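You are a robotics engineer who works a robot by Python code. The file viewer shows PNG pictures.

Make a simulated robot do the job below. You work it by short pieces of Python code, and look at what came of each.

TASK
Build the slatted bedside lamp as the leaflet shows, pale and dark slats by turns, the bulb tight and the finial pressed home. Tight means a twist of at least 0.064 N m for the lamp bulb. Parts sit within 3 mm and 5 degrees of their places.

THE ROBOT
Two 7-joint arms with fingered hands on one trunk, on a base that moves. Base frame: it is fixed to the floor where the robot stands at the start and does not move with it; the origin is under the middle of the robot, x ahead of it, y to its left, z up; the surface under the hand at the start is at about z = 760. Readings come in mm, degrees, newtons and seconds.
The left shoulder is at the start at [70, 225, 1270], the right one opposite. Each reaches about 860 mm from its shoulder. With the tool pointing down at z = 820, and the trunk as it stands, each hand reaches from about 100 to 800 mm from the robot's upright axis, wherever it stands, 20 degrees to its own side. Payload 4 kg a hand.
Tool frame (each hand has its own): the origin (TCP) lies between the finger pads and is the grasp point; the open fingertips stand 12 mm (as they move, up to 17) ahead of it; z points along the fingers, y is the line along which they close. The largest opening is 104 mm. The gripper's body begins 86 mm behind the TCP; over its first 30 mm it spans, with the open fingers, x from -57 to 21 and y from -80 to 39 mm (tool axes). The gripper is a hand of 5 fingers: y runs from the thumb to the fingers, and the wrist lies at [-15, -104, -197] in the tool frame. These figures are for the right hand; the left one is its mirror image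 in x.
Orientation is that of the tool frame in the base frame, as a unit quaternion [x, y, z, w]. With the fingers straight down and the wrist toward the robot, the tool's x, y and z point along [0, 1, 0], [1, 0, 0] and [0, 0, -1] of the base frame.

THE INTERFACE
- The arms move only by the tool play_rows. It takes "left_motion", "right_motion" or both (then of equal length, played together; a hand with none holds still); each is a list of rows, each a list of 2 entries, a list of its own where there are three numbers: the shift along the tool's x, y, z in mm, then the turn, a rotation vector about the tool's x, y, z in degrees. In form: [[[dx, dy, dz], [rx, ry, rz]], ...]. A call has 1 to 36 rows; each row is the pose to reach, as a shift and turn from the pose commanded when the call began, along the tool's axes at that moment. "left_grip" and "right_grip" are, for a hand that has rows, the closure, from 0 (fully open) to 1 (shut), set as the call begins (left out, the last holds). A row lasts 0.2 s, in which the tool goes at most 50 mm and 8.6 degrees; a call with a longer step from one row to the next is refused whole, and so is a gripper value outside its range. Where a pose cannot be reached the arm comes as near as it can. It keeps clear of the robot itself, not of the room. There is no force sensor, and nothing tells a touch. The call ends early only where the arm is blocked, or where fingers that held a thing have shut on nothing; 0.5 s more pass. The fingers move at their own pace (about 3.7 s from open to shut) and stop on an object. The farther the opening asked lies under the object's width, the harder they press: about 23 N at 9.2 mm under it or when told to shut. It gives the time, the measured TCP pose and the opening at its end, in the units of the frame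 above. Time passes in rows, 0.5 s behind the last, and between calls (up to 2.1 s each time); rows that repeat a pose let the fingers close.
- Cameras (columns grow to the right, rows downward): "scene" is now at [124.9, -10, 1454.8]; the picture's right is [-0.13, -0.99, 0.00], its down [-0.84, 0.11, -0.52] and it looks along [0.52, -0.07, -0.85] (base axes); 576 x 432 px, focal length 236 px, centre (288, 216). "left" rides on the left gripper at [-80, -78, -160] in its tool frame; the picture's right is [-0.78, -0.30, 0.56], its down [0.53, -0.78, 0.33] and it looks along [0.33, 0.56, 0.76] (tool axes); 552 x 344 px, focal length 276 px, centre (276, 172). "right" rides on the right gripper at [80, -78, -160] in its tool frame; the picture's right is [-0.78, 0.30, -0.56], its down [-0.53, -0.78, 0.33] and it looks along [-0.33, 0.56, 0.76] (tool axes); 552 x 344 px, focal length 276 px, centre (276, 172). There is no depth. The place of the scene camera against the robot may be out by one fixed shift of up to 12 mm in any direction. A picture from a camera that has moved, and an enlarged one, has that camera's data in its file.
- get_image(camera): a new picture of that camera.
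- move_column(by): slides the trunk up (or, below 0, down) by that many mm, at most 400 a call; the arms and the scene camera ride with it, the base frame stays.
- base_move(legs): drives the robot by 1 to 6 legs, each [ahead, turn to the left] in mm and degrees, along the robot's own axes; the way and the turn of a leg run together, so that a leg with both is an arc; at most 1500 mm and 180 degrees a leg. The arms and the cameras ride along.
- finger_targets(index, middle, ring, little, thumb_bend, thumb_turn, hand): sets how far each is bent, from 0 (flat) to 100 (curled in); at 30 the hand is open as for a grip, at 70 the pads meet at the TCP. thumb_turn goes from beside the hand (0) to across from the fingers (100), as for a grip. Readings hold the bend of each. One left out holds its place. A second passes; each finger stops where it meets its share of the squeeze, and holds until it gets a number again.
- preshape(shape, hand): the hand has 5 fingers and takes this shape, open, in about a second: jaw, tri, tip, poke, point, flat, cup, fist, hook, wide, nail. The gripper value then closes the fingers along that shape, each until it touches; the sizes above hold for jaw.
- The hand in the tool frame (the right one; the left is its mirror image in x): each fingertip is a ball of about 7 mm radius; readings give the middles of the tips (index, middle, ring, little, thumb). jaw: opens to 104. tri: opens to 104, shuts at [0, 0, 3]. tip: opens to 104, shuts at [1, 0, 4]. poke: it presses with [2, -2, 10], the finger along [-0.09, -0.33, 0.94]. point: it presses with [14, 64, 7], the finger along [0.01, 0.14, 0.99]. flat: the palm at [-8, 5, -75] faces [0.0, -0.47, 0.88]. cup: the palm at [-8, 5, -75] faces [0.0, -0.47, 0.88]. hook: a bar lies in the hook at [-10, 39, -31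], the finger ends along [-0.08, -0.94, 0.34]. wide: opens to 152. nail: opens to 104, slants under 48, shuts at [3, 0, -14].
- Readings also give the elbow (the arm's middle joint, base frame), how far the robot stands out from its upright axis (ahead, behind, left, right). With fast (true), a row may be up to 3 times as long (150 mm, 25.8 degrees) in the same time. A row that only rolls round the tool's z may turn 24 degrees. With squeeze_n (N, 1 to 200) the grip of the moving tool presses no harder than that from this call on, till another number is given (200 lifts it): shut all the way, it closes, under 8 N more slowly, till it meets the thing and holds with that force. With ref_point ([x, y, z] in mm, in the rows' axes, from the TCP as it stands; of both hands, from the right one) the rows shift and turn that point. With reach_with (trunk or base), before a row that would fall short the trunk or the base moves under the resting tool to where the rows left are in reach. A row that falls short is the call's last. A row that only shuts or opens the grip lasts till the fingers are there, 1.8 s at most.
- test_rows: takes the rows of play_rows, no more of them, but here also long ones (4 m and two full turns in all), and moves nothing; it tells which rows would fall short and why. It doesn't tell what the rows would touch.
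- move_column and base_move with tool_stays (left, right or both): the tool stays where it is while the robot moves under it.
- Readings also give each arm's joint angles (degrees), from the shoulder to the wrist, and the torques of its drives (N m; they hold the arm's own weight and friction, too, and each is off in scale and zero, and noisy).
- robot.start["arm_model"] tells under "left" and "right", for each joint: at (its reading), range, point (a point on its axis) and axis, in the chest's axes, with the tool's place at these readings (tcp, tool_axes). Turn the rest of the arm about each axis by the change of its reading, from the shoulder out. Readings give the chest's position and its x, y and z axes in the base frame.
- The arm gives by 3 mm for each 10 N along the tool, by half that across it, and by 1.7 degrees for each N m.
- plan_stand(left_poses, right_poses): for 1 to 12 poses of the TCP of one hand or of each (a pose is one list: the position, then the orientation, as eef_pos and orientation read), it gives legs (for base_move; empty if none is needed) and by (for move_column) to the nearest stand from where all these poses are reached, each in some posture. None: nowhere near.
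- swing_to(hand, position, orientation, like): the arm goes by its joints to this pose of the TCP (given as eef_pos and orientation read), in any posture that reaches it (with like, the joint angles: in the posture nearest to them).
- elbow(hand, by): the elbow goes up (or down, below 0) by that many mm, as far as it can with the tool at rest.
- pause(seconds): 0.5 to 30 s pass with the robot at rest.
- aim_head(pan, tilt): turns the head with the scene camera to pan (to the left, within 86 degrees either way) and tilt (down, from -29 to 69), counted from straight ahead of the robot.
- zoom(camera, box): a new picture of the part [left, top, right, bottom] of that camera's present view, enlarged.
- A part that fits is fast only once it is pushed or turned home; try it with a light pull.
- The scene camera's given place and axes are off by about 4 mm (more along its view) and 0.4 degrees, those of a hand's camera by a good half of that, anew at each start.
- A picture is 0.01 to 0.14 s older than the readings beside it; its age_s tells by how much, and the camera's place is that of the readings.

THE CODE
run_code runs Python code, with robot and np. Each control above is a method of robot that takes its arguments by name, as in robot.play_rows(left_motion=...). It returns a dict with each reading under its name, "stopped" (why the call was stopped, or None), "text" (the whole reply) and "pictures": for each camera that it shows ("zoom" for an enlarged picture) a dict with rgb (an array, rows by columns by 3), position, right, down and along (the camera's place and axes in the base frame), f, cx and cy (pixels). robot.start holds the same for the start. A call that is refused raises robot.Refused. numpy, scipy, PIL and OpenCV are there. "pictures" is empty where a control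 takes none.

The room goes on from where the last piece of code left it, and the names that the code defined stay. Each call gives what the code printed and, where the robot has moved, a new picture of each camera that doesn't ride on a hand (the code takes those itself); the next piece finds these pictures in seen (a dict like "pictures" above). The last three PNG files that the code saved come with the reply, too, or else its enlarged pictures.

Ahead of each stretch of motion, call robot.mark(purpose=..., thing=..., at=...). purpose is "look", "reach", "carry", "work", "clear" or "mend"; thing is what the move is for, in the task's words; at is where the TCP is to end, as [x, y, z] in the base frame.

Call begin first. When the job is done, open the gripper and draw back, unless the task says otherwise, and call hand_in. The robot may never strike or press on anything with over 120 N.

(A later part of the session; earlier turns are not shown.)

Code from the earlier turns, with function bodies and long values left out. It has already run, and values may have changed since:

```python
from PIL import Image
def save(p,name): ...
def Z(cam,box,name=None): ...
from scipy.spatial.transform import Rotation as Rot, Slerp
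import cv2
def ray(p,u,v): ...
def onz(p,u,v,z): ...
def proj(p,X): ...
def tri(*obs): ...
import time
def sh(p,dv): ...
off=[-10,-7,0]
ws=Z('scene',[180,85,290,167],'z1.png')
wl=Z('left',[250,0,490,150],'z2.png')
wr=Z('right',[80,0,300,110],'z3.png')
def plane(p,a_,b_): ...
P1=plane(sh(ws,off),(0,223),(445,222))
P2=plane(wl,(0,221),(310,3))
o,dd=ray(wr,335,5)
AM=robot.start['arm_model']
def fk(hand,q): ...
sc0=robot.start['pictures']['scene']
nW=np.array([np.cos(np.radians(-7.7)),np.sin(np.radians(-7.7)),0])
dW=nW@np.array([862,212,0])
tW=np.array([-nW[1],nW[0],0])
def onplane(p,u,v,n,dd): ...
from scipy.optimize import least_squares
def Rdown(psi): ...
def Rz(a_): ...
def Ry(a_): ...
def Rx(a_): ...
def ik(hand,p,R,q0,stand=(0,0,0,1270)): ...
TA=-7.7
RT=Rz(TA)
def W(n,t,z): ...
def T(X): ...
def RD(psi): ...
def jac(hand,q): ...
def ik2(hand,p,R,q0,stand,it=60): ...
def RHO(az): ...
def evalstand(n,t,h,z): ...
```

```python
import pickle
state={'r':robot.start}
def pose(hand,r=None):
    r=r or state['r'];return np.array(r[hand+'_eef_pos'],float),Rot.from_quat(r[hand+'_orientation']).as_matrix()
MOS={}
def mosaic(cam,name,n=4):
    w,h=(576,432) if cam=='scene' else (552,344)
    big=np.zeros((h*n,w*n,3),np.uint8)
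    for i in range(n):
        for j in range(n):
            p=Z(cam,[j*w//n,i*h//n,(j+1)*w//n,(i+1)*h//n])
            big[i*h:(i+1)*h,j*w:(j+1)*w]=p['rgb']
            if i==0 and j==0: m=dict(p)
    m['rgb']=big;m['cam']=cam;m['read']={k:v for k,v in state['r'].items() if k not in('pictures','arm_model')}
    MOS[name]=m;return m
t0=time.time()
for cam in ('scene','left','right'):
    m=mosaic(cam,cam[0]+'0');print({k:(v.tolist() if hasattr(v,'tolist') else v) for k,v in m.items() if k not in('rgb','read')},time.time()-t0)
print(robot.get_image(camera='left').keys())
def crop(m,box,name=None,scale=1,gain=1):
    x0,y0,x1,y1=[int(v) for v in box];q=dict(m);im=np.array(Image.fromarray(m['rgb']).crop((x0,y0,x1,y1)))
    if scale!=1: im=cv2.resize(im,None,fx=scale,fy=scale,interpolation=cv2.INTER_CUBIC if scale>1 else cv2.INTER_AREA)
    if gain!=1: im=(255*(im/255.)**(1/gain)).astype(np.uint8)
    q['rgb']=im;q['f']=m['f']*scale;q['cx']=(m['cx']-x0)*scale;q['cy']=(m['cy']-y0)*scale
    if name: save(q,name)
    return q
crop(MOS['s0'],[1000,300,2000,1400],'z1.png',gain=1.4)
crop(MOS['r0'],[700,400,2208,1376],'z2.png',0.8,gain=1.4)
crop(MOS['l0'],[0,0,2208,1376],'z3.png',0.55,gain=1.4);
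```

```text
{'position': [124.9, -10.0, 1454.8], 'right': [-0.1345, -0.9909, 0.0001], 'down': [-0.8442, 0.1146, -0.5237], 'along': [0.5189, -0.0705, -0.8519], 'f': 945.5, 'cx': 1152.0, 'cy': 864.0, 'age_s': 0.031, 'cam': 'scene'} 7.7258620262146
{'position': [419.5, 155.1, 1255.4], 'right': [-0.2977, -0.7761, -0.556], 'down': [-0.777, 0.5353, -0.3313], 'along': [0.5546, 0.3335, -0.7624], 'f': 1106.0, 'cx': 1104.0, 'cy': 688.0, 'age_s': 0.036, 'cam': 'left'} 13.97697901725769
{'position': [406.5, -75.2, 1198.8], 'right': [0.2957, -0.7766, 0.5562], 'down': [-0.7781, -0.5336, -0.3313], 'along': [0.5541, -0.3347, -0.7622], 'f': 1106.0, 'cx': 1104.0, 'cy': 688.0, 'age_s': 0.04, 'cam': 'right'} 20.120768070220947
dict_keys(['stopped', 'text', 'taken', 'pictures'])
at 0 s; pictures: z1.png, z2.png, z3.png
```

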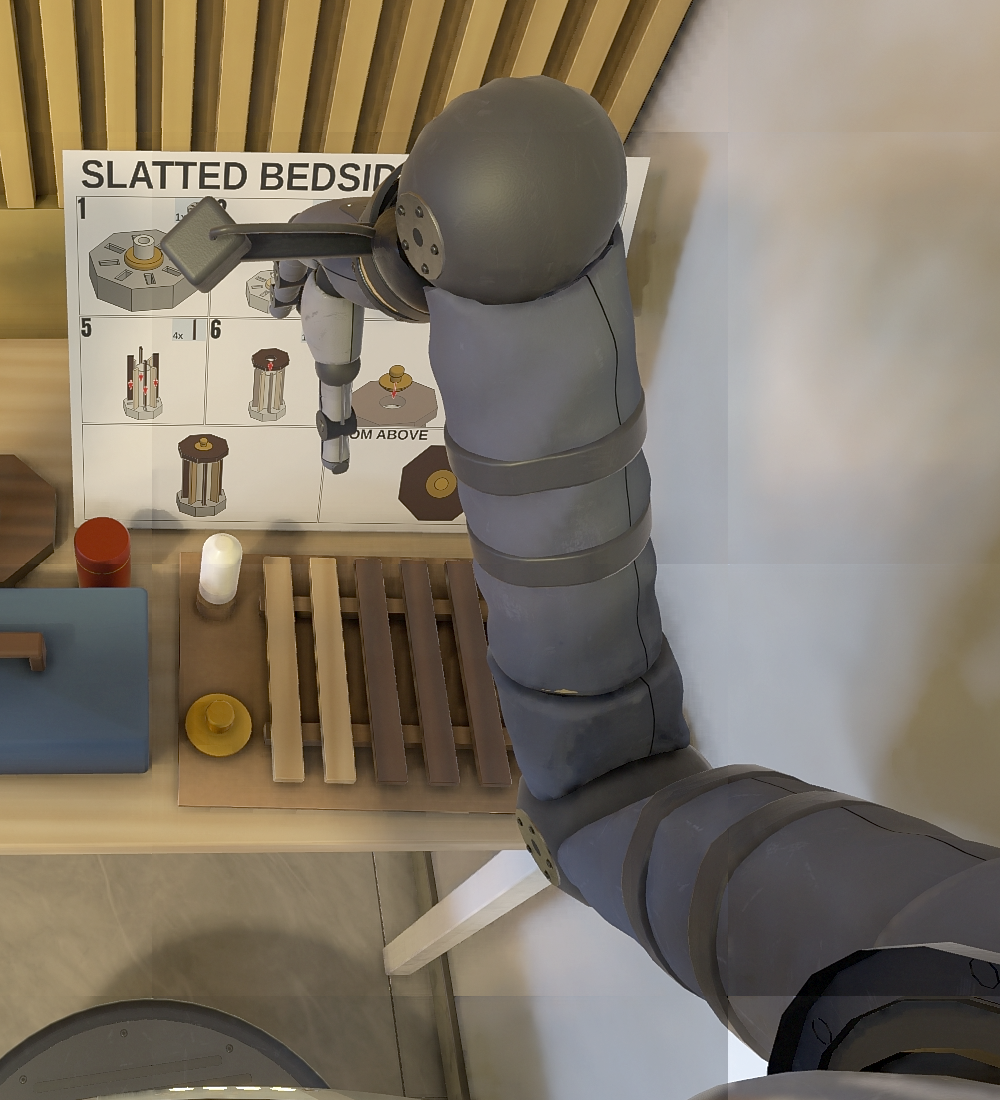

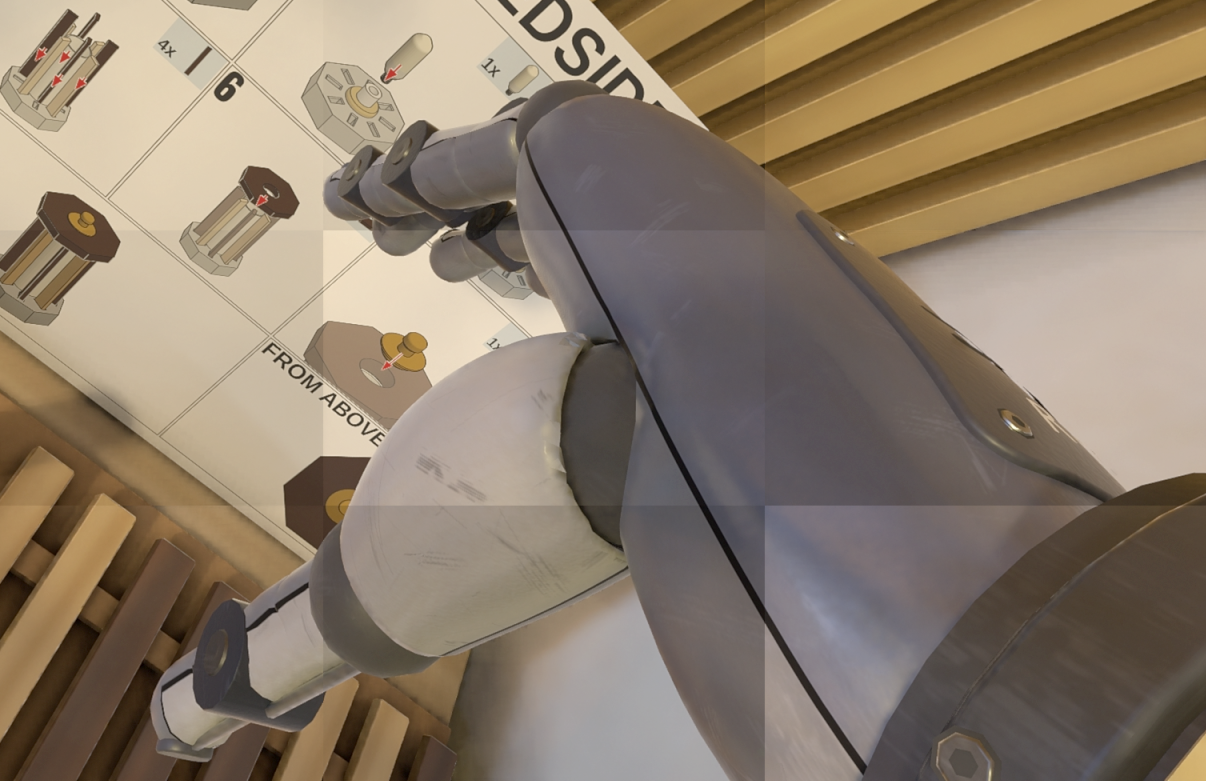

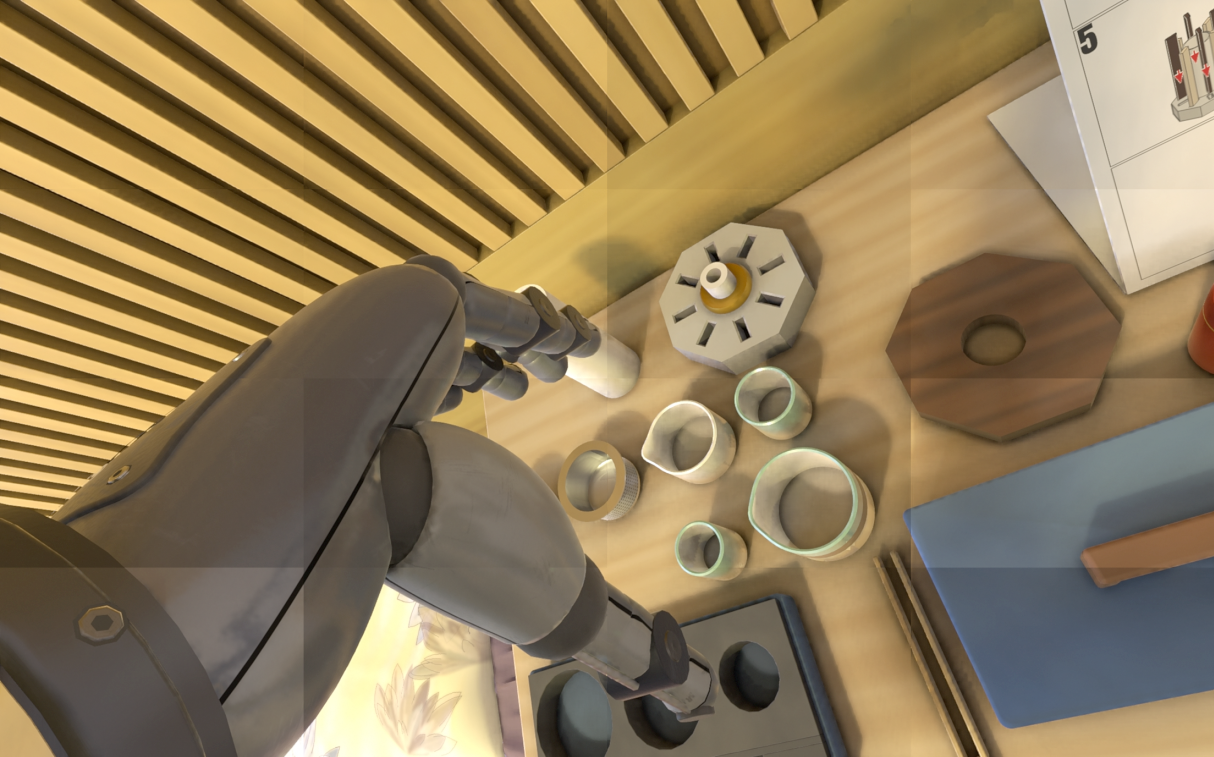

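```python
def upd(r,show=True):
    state['r']={**state['r'],**r}
    if show: rep()
    return r
def rep():
    r=state['r']
    print('t',r['t'],'stopped',r['stopped'],'chest',T(r['chest position']))
    for h in('left','right'):
        p,R=pose(h);Rt=T(R)
        print(' ',h,'T',T(p),'y',Rt[:,1].round(3),'z',Rt[:,2].round(3),'w',r[h+'_grip_width'],'q',np.round(r[h+'_joint angles']),'elbow',T(r[h+'_elbow']).round(0))
robot.mark(purpose='reach',thing='lamp bulb and lamp base (working stand)',at=W(616,346,1177).round(0).tolist())
r=upd(robot.move_column(by=80))
r=upd(robot.base_move(legs=[[0,35],[163,0],[0,-42.7]]))
print(r['text'])
```

```text
t 1.5 stopped None chest [  -0.79    2.11 1350.2 ]
  left T [ 461.21  300.4  1175.4 ] y [0.99 0.13 0.  ] z [ 0.  0. -1.] w 103.6 q [  36.   29.  -13.  127.   32. -115.   29.] elbow [ 203.  412. 1124.]
  right T [ 501.42  -90.33 1121.3 ] y [0.99 0.13 0.  ] z [ 0.  0. -1.] w 103.6 q [  26.    8.  -16.  128.    5. -115.   19.] elbow [ 262. -232. 1062.]
t 6.8 stopped None chest [ 119.29  110.38 1349.4 ]
  left T [ 616.04  347.17 1176.8 ] y [1. 0. 0.] z [ 0.  0. -1.] w 103.6 q [  36.   29.  -13.  127.   32. -115.   29.] elbow [ 377.  492. 1128.]
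  right T [ 603.54  -44.03 1120.4 ] y [ 1.  0. -0.] z [-0.  0. -1.] w 103.6 q [  26.    8.  -16.  128.    5. -115.   19.] elbow [ 349. -153. 1063.]
t: 6.8
left_eef_pos: [657.0, 261.5, 1176.8]
left_orientation: [0.752, 0.659, 0.0, 0.0]
left_grip_width: 103.6
left_shape: jaw
left_bend: [30.0, 30.0, 30.0, 30.0, 30.0, 97.0]
left_fingertips: [[-6.2, 58.5, 2.8], [11.3, 59.4, 4.3], [28.0, 59.3, 0.3], [42.7, 57.3, -19.1], [-0.5, -59.2, 2.2]]
left_joint angles: [36.3, 29.3, -12.6, 126.6, 31.6, -115.1, 29.4]
left_joint torques: [15.08, 3.81, 3.35, 3.53, -0.11, 0.72, -0.09]
left_elbow: [439.2, 436.6, 1128.1]
right_eef_pos: [592.2, -124.5, 1120.4]
right_orientation: [0.752, 0.66, 0.0, -0.001]
right_grip_width: 103.6
right_shape: jaw
right_bend: [30.0, 30.0, 30.0, 30.0, 30.0, 97.0]
right_fingertips: [[6.6, 57.7, 3.4], [-11.0, 59.7, 4.7], [-27.1, 59.3, -0.3], [-43.0, 57.1, -18.8], [-0.2, -59.4, 3.0]]
right_joint angles: [25.7, 7.6, -15.8, 128.2, 4.6, -115.1, 18.9]
right_joint torques: [11.98, 1.24, 0.73, 4.7, -0.27, 0.5, 0.04]
right_elbow: [325.1, -198.1, 1063.0]
trunk travel left (down, up): [-844.0, 96.0]
robot x, y, heading: [132.4, 91.4, -7.8]
stands out: [573.0, 270.0, 456.0, 323.0]
chest position: [133.0, 93.4, 1349.4]
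chest axes: [[0.9913, -0.1317, -0.0002], [0.1317, 0.9913, -0.0008], [0.0003, 0.0008, 1.0]]
head pan, tilt: [-7.7, 58.4]
at 7 s; pictures: scene
```

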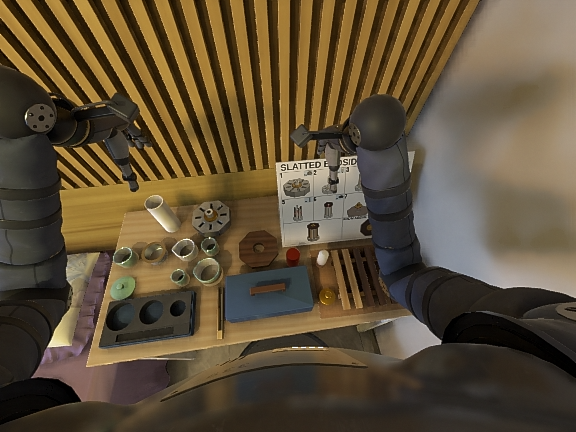

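```python
for cam in ('scene','left','right'):
    m=mosaic(cam,cam[0]+'1')
    if cam!='scene':
        for nm in (cam[0]+'0',cam[0]+'1'):
            m=MOS[nm];p,R=pose(cam,m['read']);print(nm,R.T@(m['position']-p),(R.T@np.array([m['right'],m['down'],m['along']]).T).T.round(4).tolist())
crop(MOS['s1'],[500,560,1750,1400],'z1.png',gain=1.4)
crop(MOS['r1'],[0,0,2208,1376],'z2.png',0.55,gain=1.4)
crop(MOS['l1'],[0,0,2208,1376],'z3.png',0.55,gain=1.4);
```

```text
l0 [ -80.71  -76.49 -158.6 ] [[-0.7765, -0.2966, 0.556], [0.5342, -0.7778, 0.3313], [0.3343, 0.5541, 0.7624]]
l1 [ -79.83  -78.   -159.3 ] [[-0.7767, -0.2973, 0.5552], [0.5347, -0.777, 0.332], [0.3327, 0.5548, 0.7626]]
r0 [  80.2  -77.7 -158. ] [[-0.7766, 0.2957, -0.5562], [-0.5336, -0.7781, 0.3313], [-0.3347, 0.5541, 0.7622]]
r1 [  81.54  -79.26 -159.77] [[-0.7759, 0.2938, -0.5582], [-0.5336, -0.7777, 0.3323], [-0.3366, 0.5557, 0.7603]]
at 7 s; pictures: z1.png, z2.png, z3.png
```

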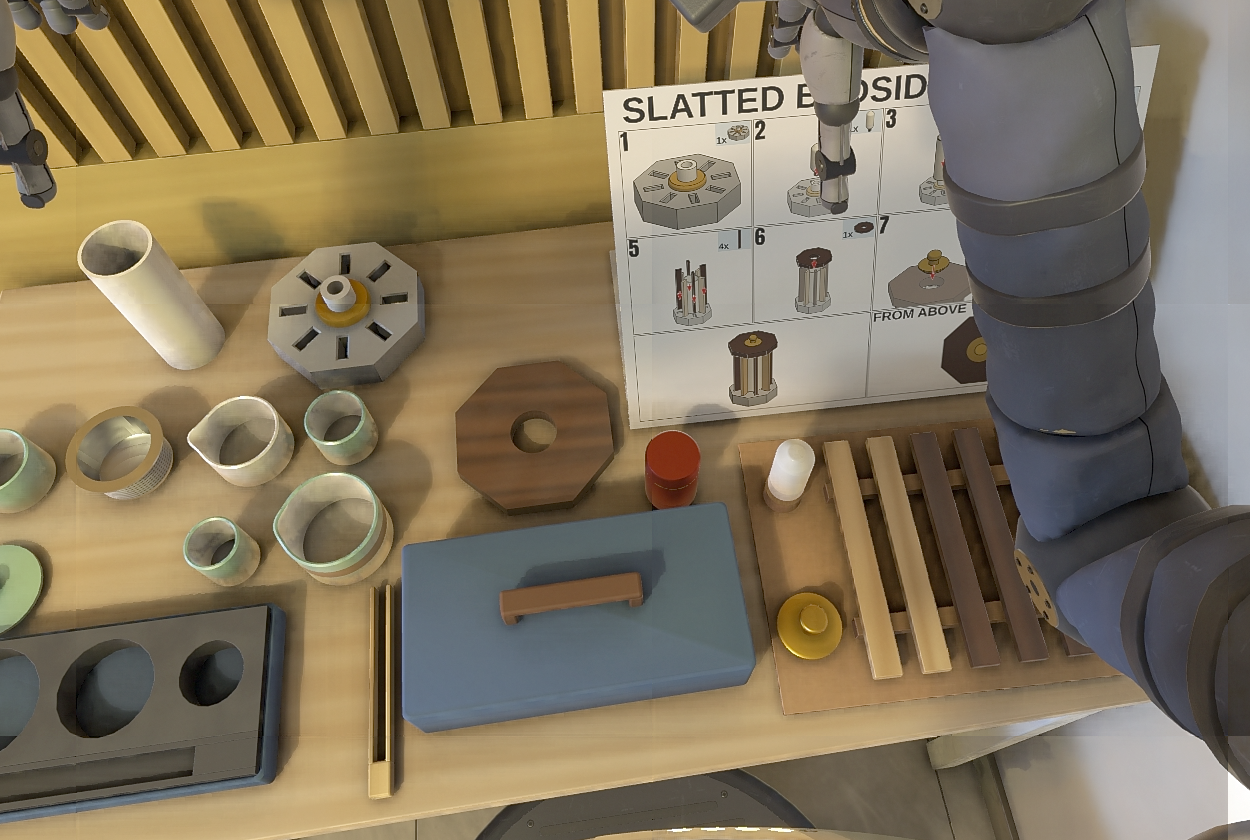

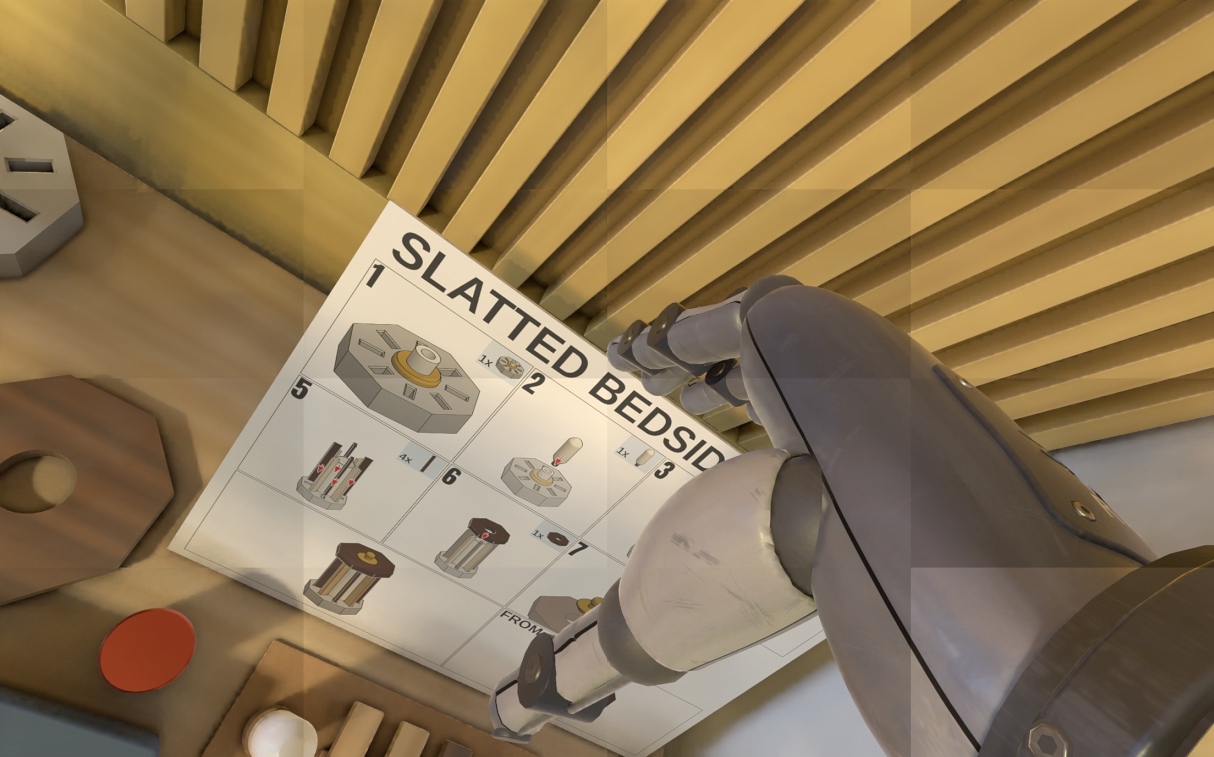

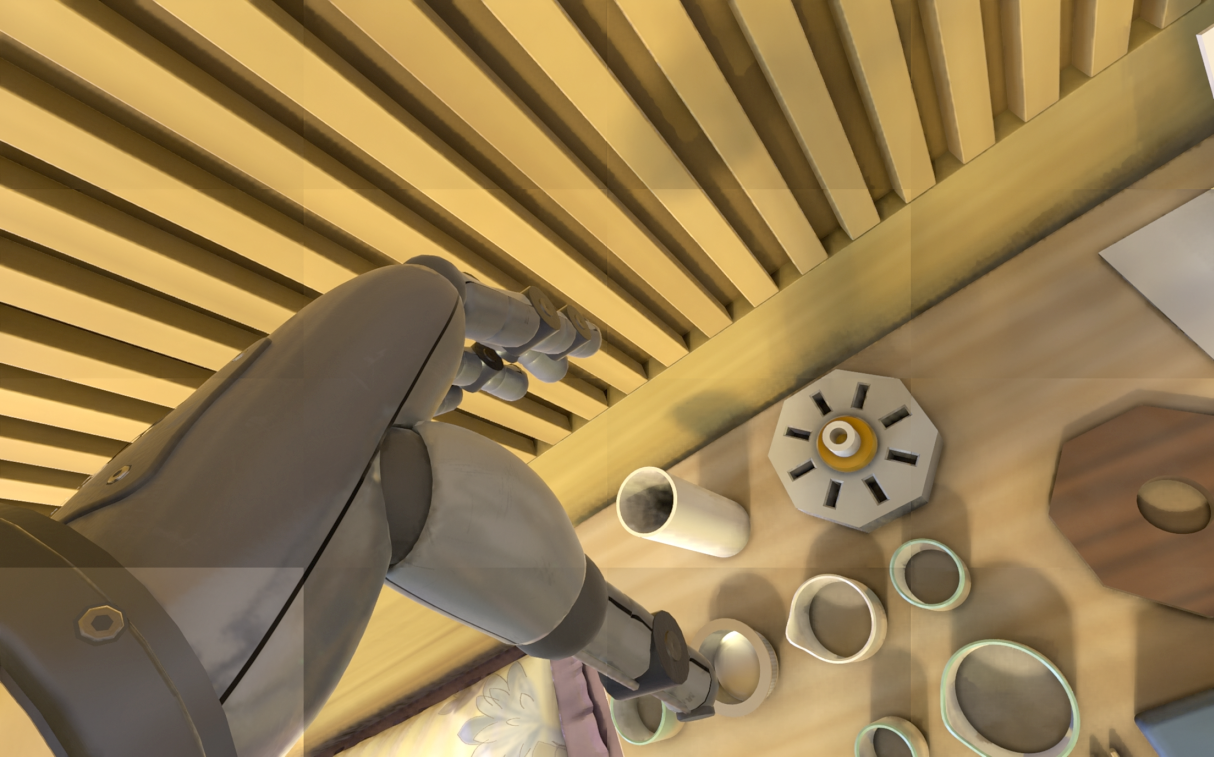

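```python
from scipy.ndimage import gaussian_filter1d
CMD={h:[pose(h)[0],RD(0.1)] for h in('left','right')}
def dense(p0,R0,wps,vmax,wmax,blend):
    # wps: list of (pos,R[,speed factor]); polyline in 'row-time' parameter, corners rounded
    P=[np.array(p0,float)];Q=[Rot.from_matrix(R0)];S_=[0.]
    for w in wps:
        k=w[2] if len(w)>2 else 1.
        q=Rot.from_matrix(w[1]);dl=np.linalg.norm(np.array(w[0])-P[-1]);da=np.degrees((Q[-1].inv()*q).magnitude())
        S_.append(S_[-1]+max(dl/vmax/k,da/wmax/k,1e-3));P.append(np.array(w[0],float));Q.append(q)
    S_=np.array(S_);ds=0.02;pad=int(3*blend/ds)+1
    s=np.clip(np.arange(-pad,int(S_[-1]/ds)+pad+2)*ds,0,S_[-1])
    Pp=np.stack([np.interp(s,S_,np.array(P)[:,i]) for i in range(3)],1)
    qq=Slerp(S_,Rot.concatenate(Q))(s).as_quat()
    for i in range(1,len(qq)):
        if qq[i]@qq[i-1]<0: qq[i]*=-1
    if blend>0:
        Pp=gaussian_filter1d(Pp,blend/ds,axis=0,mode='nearest',truncate=1.6);qq=gaussian_filter1d(qq,blend/ds,axis=0,mode='nearest',truncate=1.6)
    i0=pad-int(1.6*blend/ds);i1=min(len(s)-1,pad+int(S_[-1]/ds)+int(1.6*blend/ds)+2)
    n=max(1,int(np.ceil((i1-i0)*ds-0.1)))
    idx=np.round(np.linspace(i0,i1,n+1)[1:]).astype(int)
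    out=[(Pp[i],Rot.from_quat(qq[i]).as_matrix()) for i in idx];out[-1]=(P[-1],Q[-1].as_matrix())
    return out
def plan(hand,wps,v=35,w=7.5,blend=0.8): return dense(*CMD[hand],wps,v,w,blend)
def torows(hand,poses):
    p0,R0=CMD[hand];return [[(R0.T@(p-p0)).round(3).tolist(),np.degrees(Rot.from_matrix(R0.T@R).as_rotvec()).round(3).tolist()] for p,R in poses]
LOG=[]
def play(left=None,right=None,lg=None,rg=None,test=False,show=True,**kw):
    n=max(len(x) for x in(left,right) if x is not None);args={}
    assert n<=36,n
    for h,x,g in(('left',left,lg),('right',right,rg)):
        if x is not None:
            x=list(x)+[x[-1]]*(n-len(x));args[h+'_motion']=torows(h,x)
            if g is not None and not test: args[h+'_grip']=float(g)
    if test: return n,robot.test_rows(**args)['text']
    r=robot.play_rows(**args,**kw);upd(r,show)
    for h,x in(('left',left),('right',right)):
        if x is not None:
            p,R=pose(h)
            if r['stopped']: print('STOPPED',r['text']);CMD[h]=[p,R]
            else:
                CMD[h]=[np.array(x[-1][0]),np.array(x[-1][1])]
                e_=T(p-CMD[h][0]);a_=T(np.degrees(Rot.from_matrix(R@CMD[h][1].T).as_rotvec()));LOG.append((h,r['t'],T(CMD[h][0]),e_,a_))
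                print('  ',h,'meas-cmd',e_,a_)
    return r
def hold(hand,n=1): return [tuple(CMD[hand])]*n
def mark(purpose,thing,at): robot.mark(purpose=purpose,thing=thing,at=[round(float(v),1) for v in at])
pr=plan('right',[(W(400,-275,880),RD(-90))])
print(play(right=pr,test=True))
st=(133,93.4,-7.6,1349.4);q=np.array(state['r']['right_joint angles'])
for p,R in pr[::2]:
    q,e_,el=ik2('right',p,R,q,st);print(T(p).round(0),q.round(0),round(e_,1),T(el).round(0))
pl=plan('left',[(W(499,-54,950),RD(-70))])
print(play(left=pl,right=pr,test=True))
```

```text
(15, 'every row is in reach\nright fingertips at the last pose, as now bent (base frame): [[358.0, -385.0, 877.0], [341.0, -384.0, 876.0], [324.0, -382.0, 880.0], [309.0, -378.0, 899.0], [367.0, -269.0, 878.0]]')
[ 601.  -47. 1118.] [  31.   22.  -26.  129.   18. -112.   37.] 0.0 [ 362. -231. 1093.]
[ 576.  -76. 1088.] [  25.   28.  -28.  133.   13. -112.   49.] 0.0 [ 328. -262. 1088.]
[ 543. -113. 1049.] [  17.   36.  -31.  136.    8. -112.   65.] 0.0 [ 286. -299. 1092.]
[ 510. -151. 1010.] [   9.   42.  -33.  137.    3. -112.   81.] 0.1 [ 245. -326. 1101.]
[ 477. -188.  971.] [  -9.   28.  -16.  135.  -14. -109.   75.] 0.0 [ 161. -264. 1056.]
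[ 444. -225.  932.] [ -19.   16.   -5.  131.  -24. -103.   74.] 0.0 [ 105. -203. 1042.]
[ 412. -262.  894.] [ -23.   16.   -0.  126.  -23. -102.   87.] 0.0 [  83. -206. 1050.]
[ 400. -275.  880.] [ -24.   16.    1.  123.  -22. -101.   91.] 0.0 [  78. -207. 1052.]
(17, 'every row is in reach\nleft fingertips at the last pose, as now bent (base frame): [[492.0, -179.0, 947.0], [509.0, -177.0, 946.0], [526.0, -174.0, 950.0], [540.0, -168.0, 969.0], [473.0, -64.0, 948.0]]\nright fingertips at the last pose, as now bent (base frame): [[358.0, -385.0, 877.0], [341.0, -384.0, 876.0], [324.0, -382.0, 880.0], [309.0, -378.0, 899.0], [367.0, -269.0, 878.0]]')
at 7 s; pictures: scene
```

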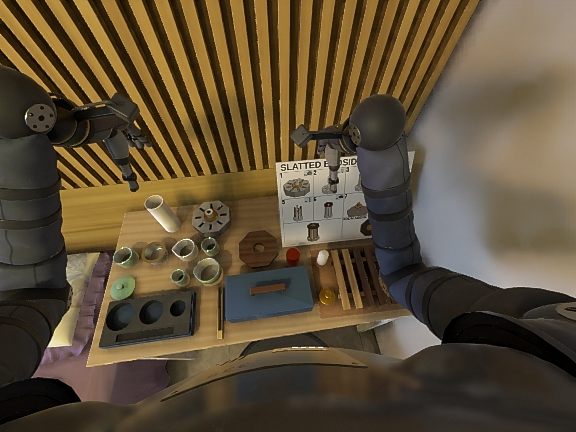

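```python
def sim(hand,poses,step=2,q=None):
    c=state['r']['chest position'];st=(c[0],c[1],-7.6,c[2]);q=np.array(state['r'][hand+'_joint angles']) if q is None else q
    for i,(p,R) in enumerate(poses):
        q,e_,el=ik2(hand,p,R,q,st)
        if i%step==0 or i==len(poses)-1: print(T(p).round(0),q.round(0),round(e_,1),T(el).round(0))
    return q
pr=plan('right',[(W(570,-150,990),RD(-15)),(W(490,-245,900),RD(-50)),(W(400,-275,880),RD(-90))],blend=1.5)
sim('right',pr);print(play(right=pr,test=True))
```

```text
[ 603.  -45. 1119.] [  30.   21.  -25.  128.   17. -112.   35.] 0.0 [ 363. -226. 1091.]
[ 598.  -62. 1099.] [  23.   15.  -18.  129.    9. -111.   26.] 0.0 [ 330. -195. 1061.]
[ 586.  -99. 1053.] [  12.   15.  -12.  130.    4. -103.   24.] 0.0 [ 274. -198. 1041.]
[ 570. -141. 1003.] [  1.  16.  -6. 129.   0. -94.  26.] 0.0 [ 214. -202. 1032.]
[ 542. -182.  960.] [ -8.  16.  -2. 127.  -5. -87.  35.] 0.0 [ 164. -205. 1032.]
[ 509. -221.  923.] [-15.  16.   0. 125. -12. -84.  48.] 0.0 [ 125. -206. 1038.]
[ 476. -247.  899.] [-20.  16.   1. 124. -17. -86.  62.] 0.0 [ 101. -207. 1044.]
[ 442. -261.  889.] [-22.  16.   1. 124. -21. -92.  75.] 0.0 [  89. -207. 1048.]
[ 413. -271.  883.] [-24.  16.   1. 124. -22. -98.  86.] 0.0 [  81. -207. 1051.]
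[ 401. -275.  880.] [ -24.   16.    1.  123.  -22. -101.   91.] 0.0 [  78. -207. 1052.]
[ 400. -275.  880.] [ -24.   16.    1.  123.  -22. -101.   91.] 0.0 [  78. -207. 1052.]
(20, 'every row is in reach\nright fingertips at the last pose, as now bent (base frame): [[358.0, -385.0, 877.0], [341.0, -384.0, 876.0], [324.0, -382.0, 880.0], [309.0, -378.0, 899.0], [367.0, -269.0, 878.0]]')
at 7 s; pictures: scene
```

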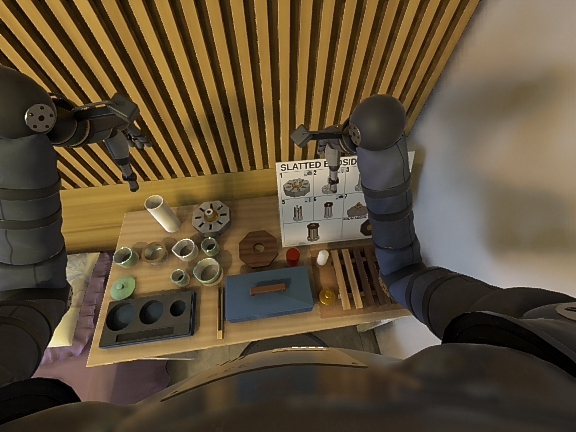

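```python
pr=plan('right',[(W(570,-150,990),RD(-15)),(W(495,-255,900),RD(-50)),(W(410,-290,875),RD(-90))],blend=1.5)
mark('reach','pale slat',pr[-1][0])
r=play(right=pr,rg=0.72)
print(r['right_fingertips'],r['right_bend'])
mosaic('scene','s2');mosaic('right','r2')
crop(MOS['s2'],[1050,560,1850,1400],'z1.png',1.3,gain=1.4)
crop(MOS['r2'],[0,0,2208,1376],'z2.png',0.55,gain=1.4);
```

```text
t 11.1 stopped None chest [ 119.06  109.84 1349.4 ]
  left T [ 615.6   346.71 1177.1 ] y [1. 0. 0.] z [ 0.  0. -1.] w 103.6 q [  36.   29.  -13.  127.   32. -115.   29.] elbow [ 377.  492. 1128.]
  right T [ 410.93 -291.27  873.8 ] y [ 0. -1.  0.] z [-0. -0. -1.] w 28.5 q [-22.  13.   6. 120. -23. -98.  86.] elbow [  89. -191. 1043.]
   right meas-cmd [ 0.93 -1.27 -1.2 ] [-0.01  0.11  0.13]
[[5.2, 22.3, 4.2], [-11.3, 20.7, 4.8], [-27.0, 21.9, 0.1], [-43.4, 23.4, -12.2], [-0.2, -23.0, 2.5]] [59.0, 59.0, 59.0, 59.0, 59.0, 100.0]
at 11 s; pictures: scene, z1.png, z2.png
```

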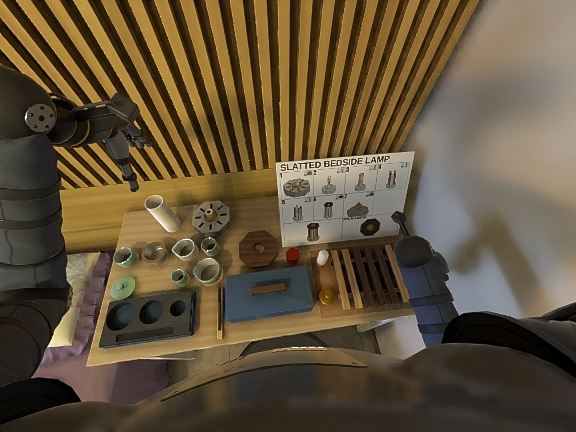

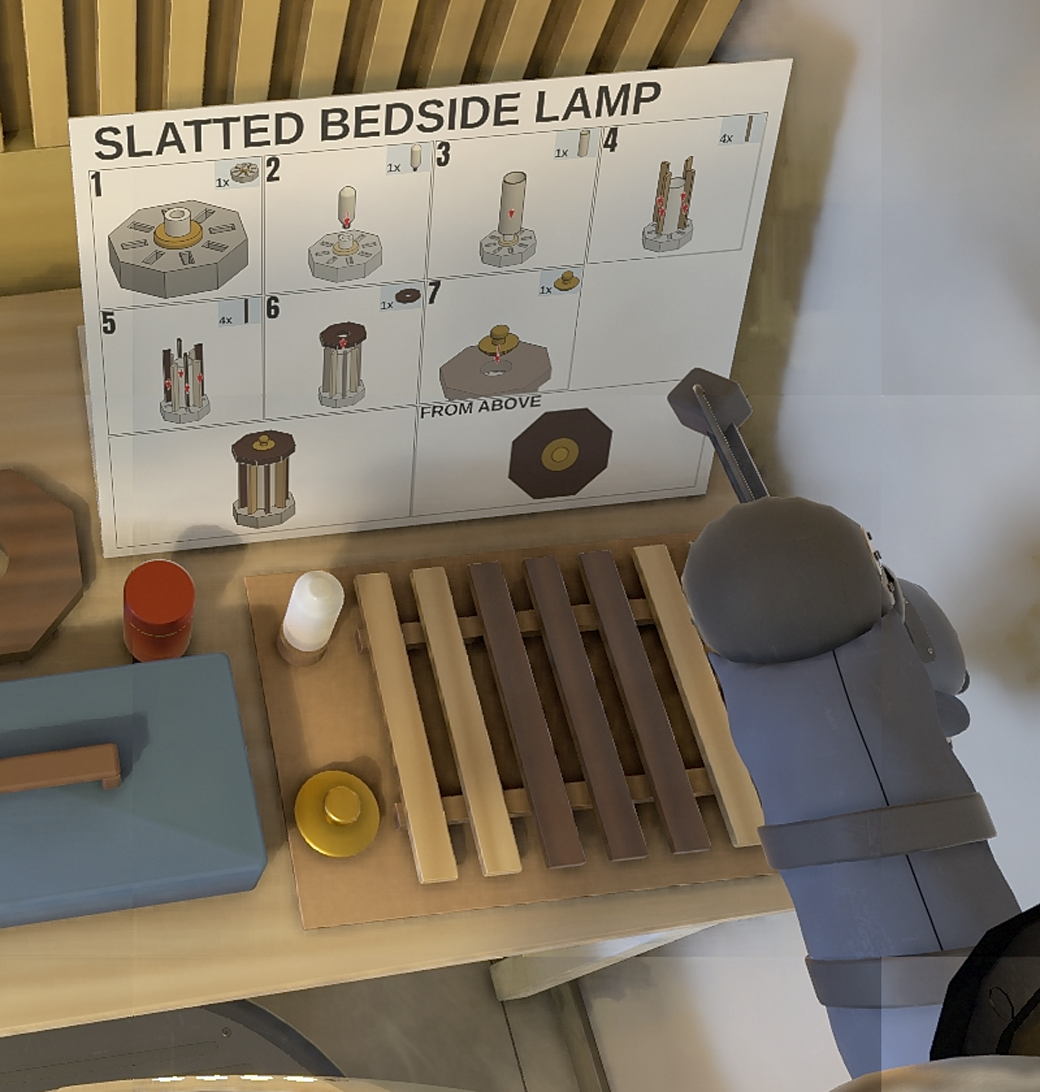

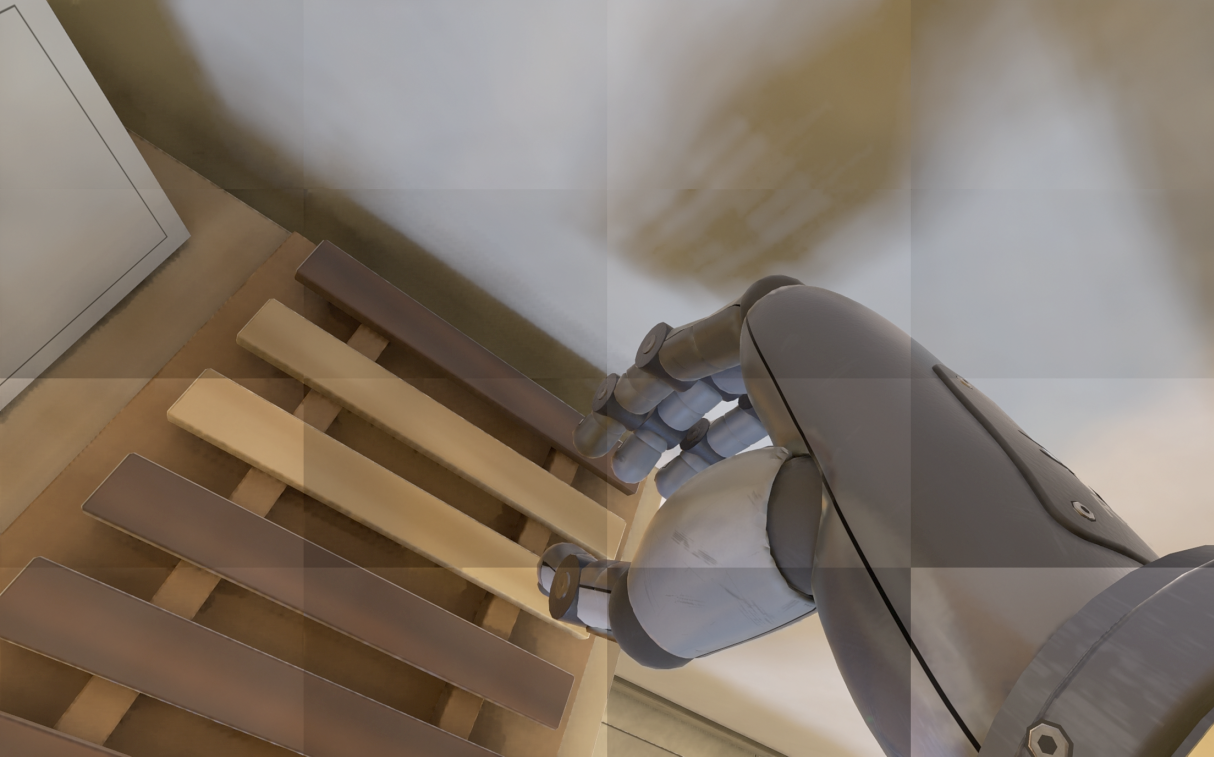

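```python
Z('scene',[342,162,414,196],'z1.png');Z('scene',[278,168,346,202],'z2.png');Z('scene',[284,196,376,246],'z3.png');
```

```text
at 11 s; pictures: z1.png, z2.png, z3.png
```

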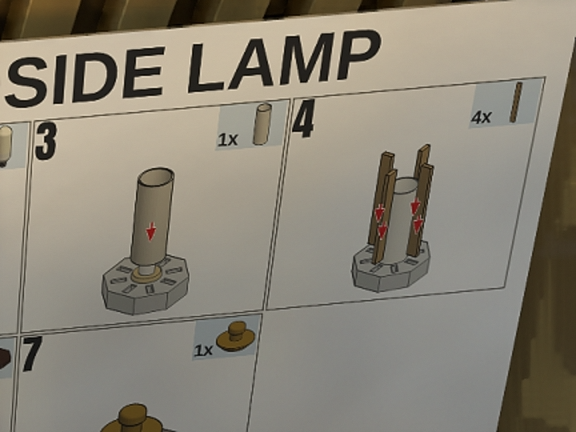

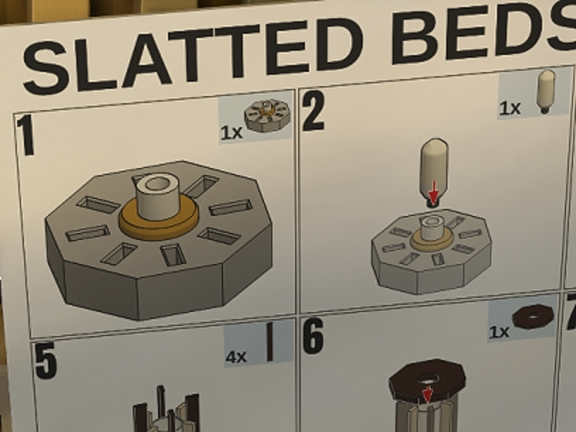

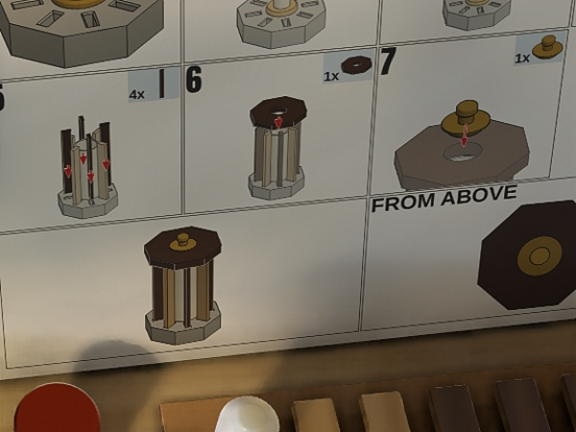

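```python
pl=plan('left',[(W(540,120,1030),RD(-40)),(W(499,-54,935),RD(-70))],blend=1.5)
sim('left',pl,4);print(play(left=pl,test=True))
mark('reach','lamp bulb',pl[-1][0])
r=upd(robot.preshape(shape='tri',hand='left'),False);print(r['left_fingertips'],r['left_bend'])
r=play(left=pl,lg=0.5)
print(r['left_fingertips'],r['left_bend'])
mosaic('scene','s3');mosaic('left','l3')
crop(MOS['s3'],[850,560,1850,1400],'z1.png',1.1,gain=1.4)
crop(MOS['l3'],[0,0,2208,1376],'z2.png',0.55,gain=1.4);
```

```text
[ 616.  346. 1176.] [  38.   34.  -16.  126.   36. -112.   34.] 0.0 [ 372.  515. 1141.]
[ 592.  276. 1131.] [  28.   19.  -15.  130.   24. -112.   19.] 0.0 [ 352.  435. 1080.]
[ 555.  165. 1059.] [ 20.  14. -31. 128.  21. -98.  13.] 0.0 [ 316.  406. 1053.]
[523.  50. 992.] [ 24.  11. -51. 115.  23. -82.   9.] 0.0 [ 331.  384. 1055.]
[501. -45. 940.] [ 32.   4. -67.  97.  30. -68.   3.] 0.0 [ 370.  342. 1073.]
[499. -54. 935.] [ 33.   3. -68.  95.  31. -67.   2.] 0.0 [ 373.  336. 1075.]
(19, 'every row is in reach\nleft fingertips at the last pose, as now bent (base frame): [[492.0, -179.0, 932.0], [509.0, -177.0, 931.0], [526.0, -174.0, 935.0], [540.0, -168.0, 954.0], [473.0, -64.0, 933.0]]')
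[[-7.6, 57.7, 3.1], [9.6, 59.2, 4.0], [25.7, -7.5, -50.8], [35.7, -9.5, -55.1], [-0.5, -59.2, 2.2]] [31.0, 30.0, 93.0, 92.0, 30.0, 97.0]
t 16.3 stopped None chest [ 119.17  109.76 1348.9 ]
  left T [497.94 -54.88 937.1 ] y [ 0.35 -0.94  0.  ] z [-0. -0. -1.] w 51.2 q [ 34.   4. -69.  96.  31. -66.   4.] elbow [ 376.  340. 1079.]
  right T [ 411.1  -291.04  873.9 ] y [ 0. -1.  0.] z [-0. -0. -1.] w 28.5 q [-22.  13.   6. 121. -23. -98.  86.] elbow [  89. -191. 1043.]
   left meas-cmd [-1.06 -0.88  2.1 ] [-0.17  0.2   0.33]
[[-7.6, 32.9, 4.2], [9.2, 33.7, 4.9], [25.6, -7.7, -55.4], [37.2, -7.9, -61.8], [-0.6, -33.9, 3.3]] [50.0, 50.0, 95.0, 96.0, 50.0, 100.0]
at 16 s; pictures: scene, z1.png, z2.png
```

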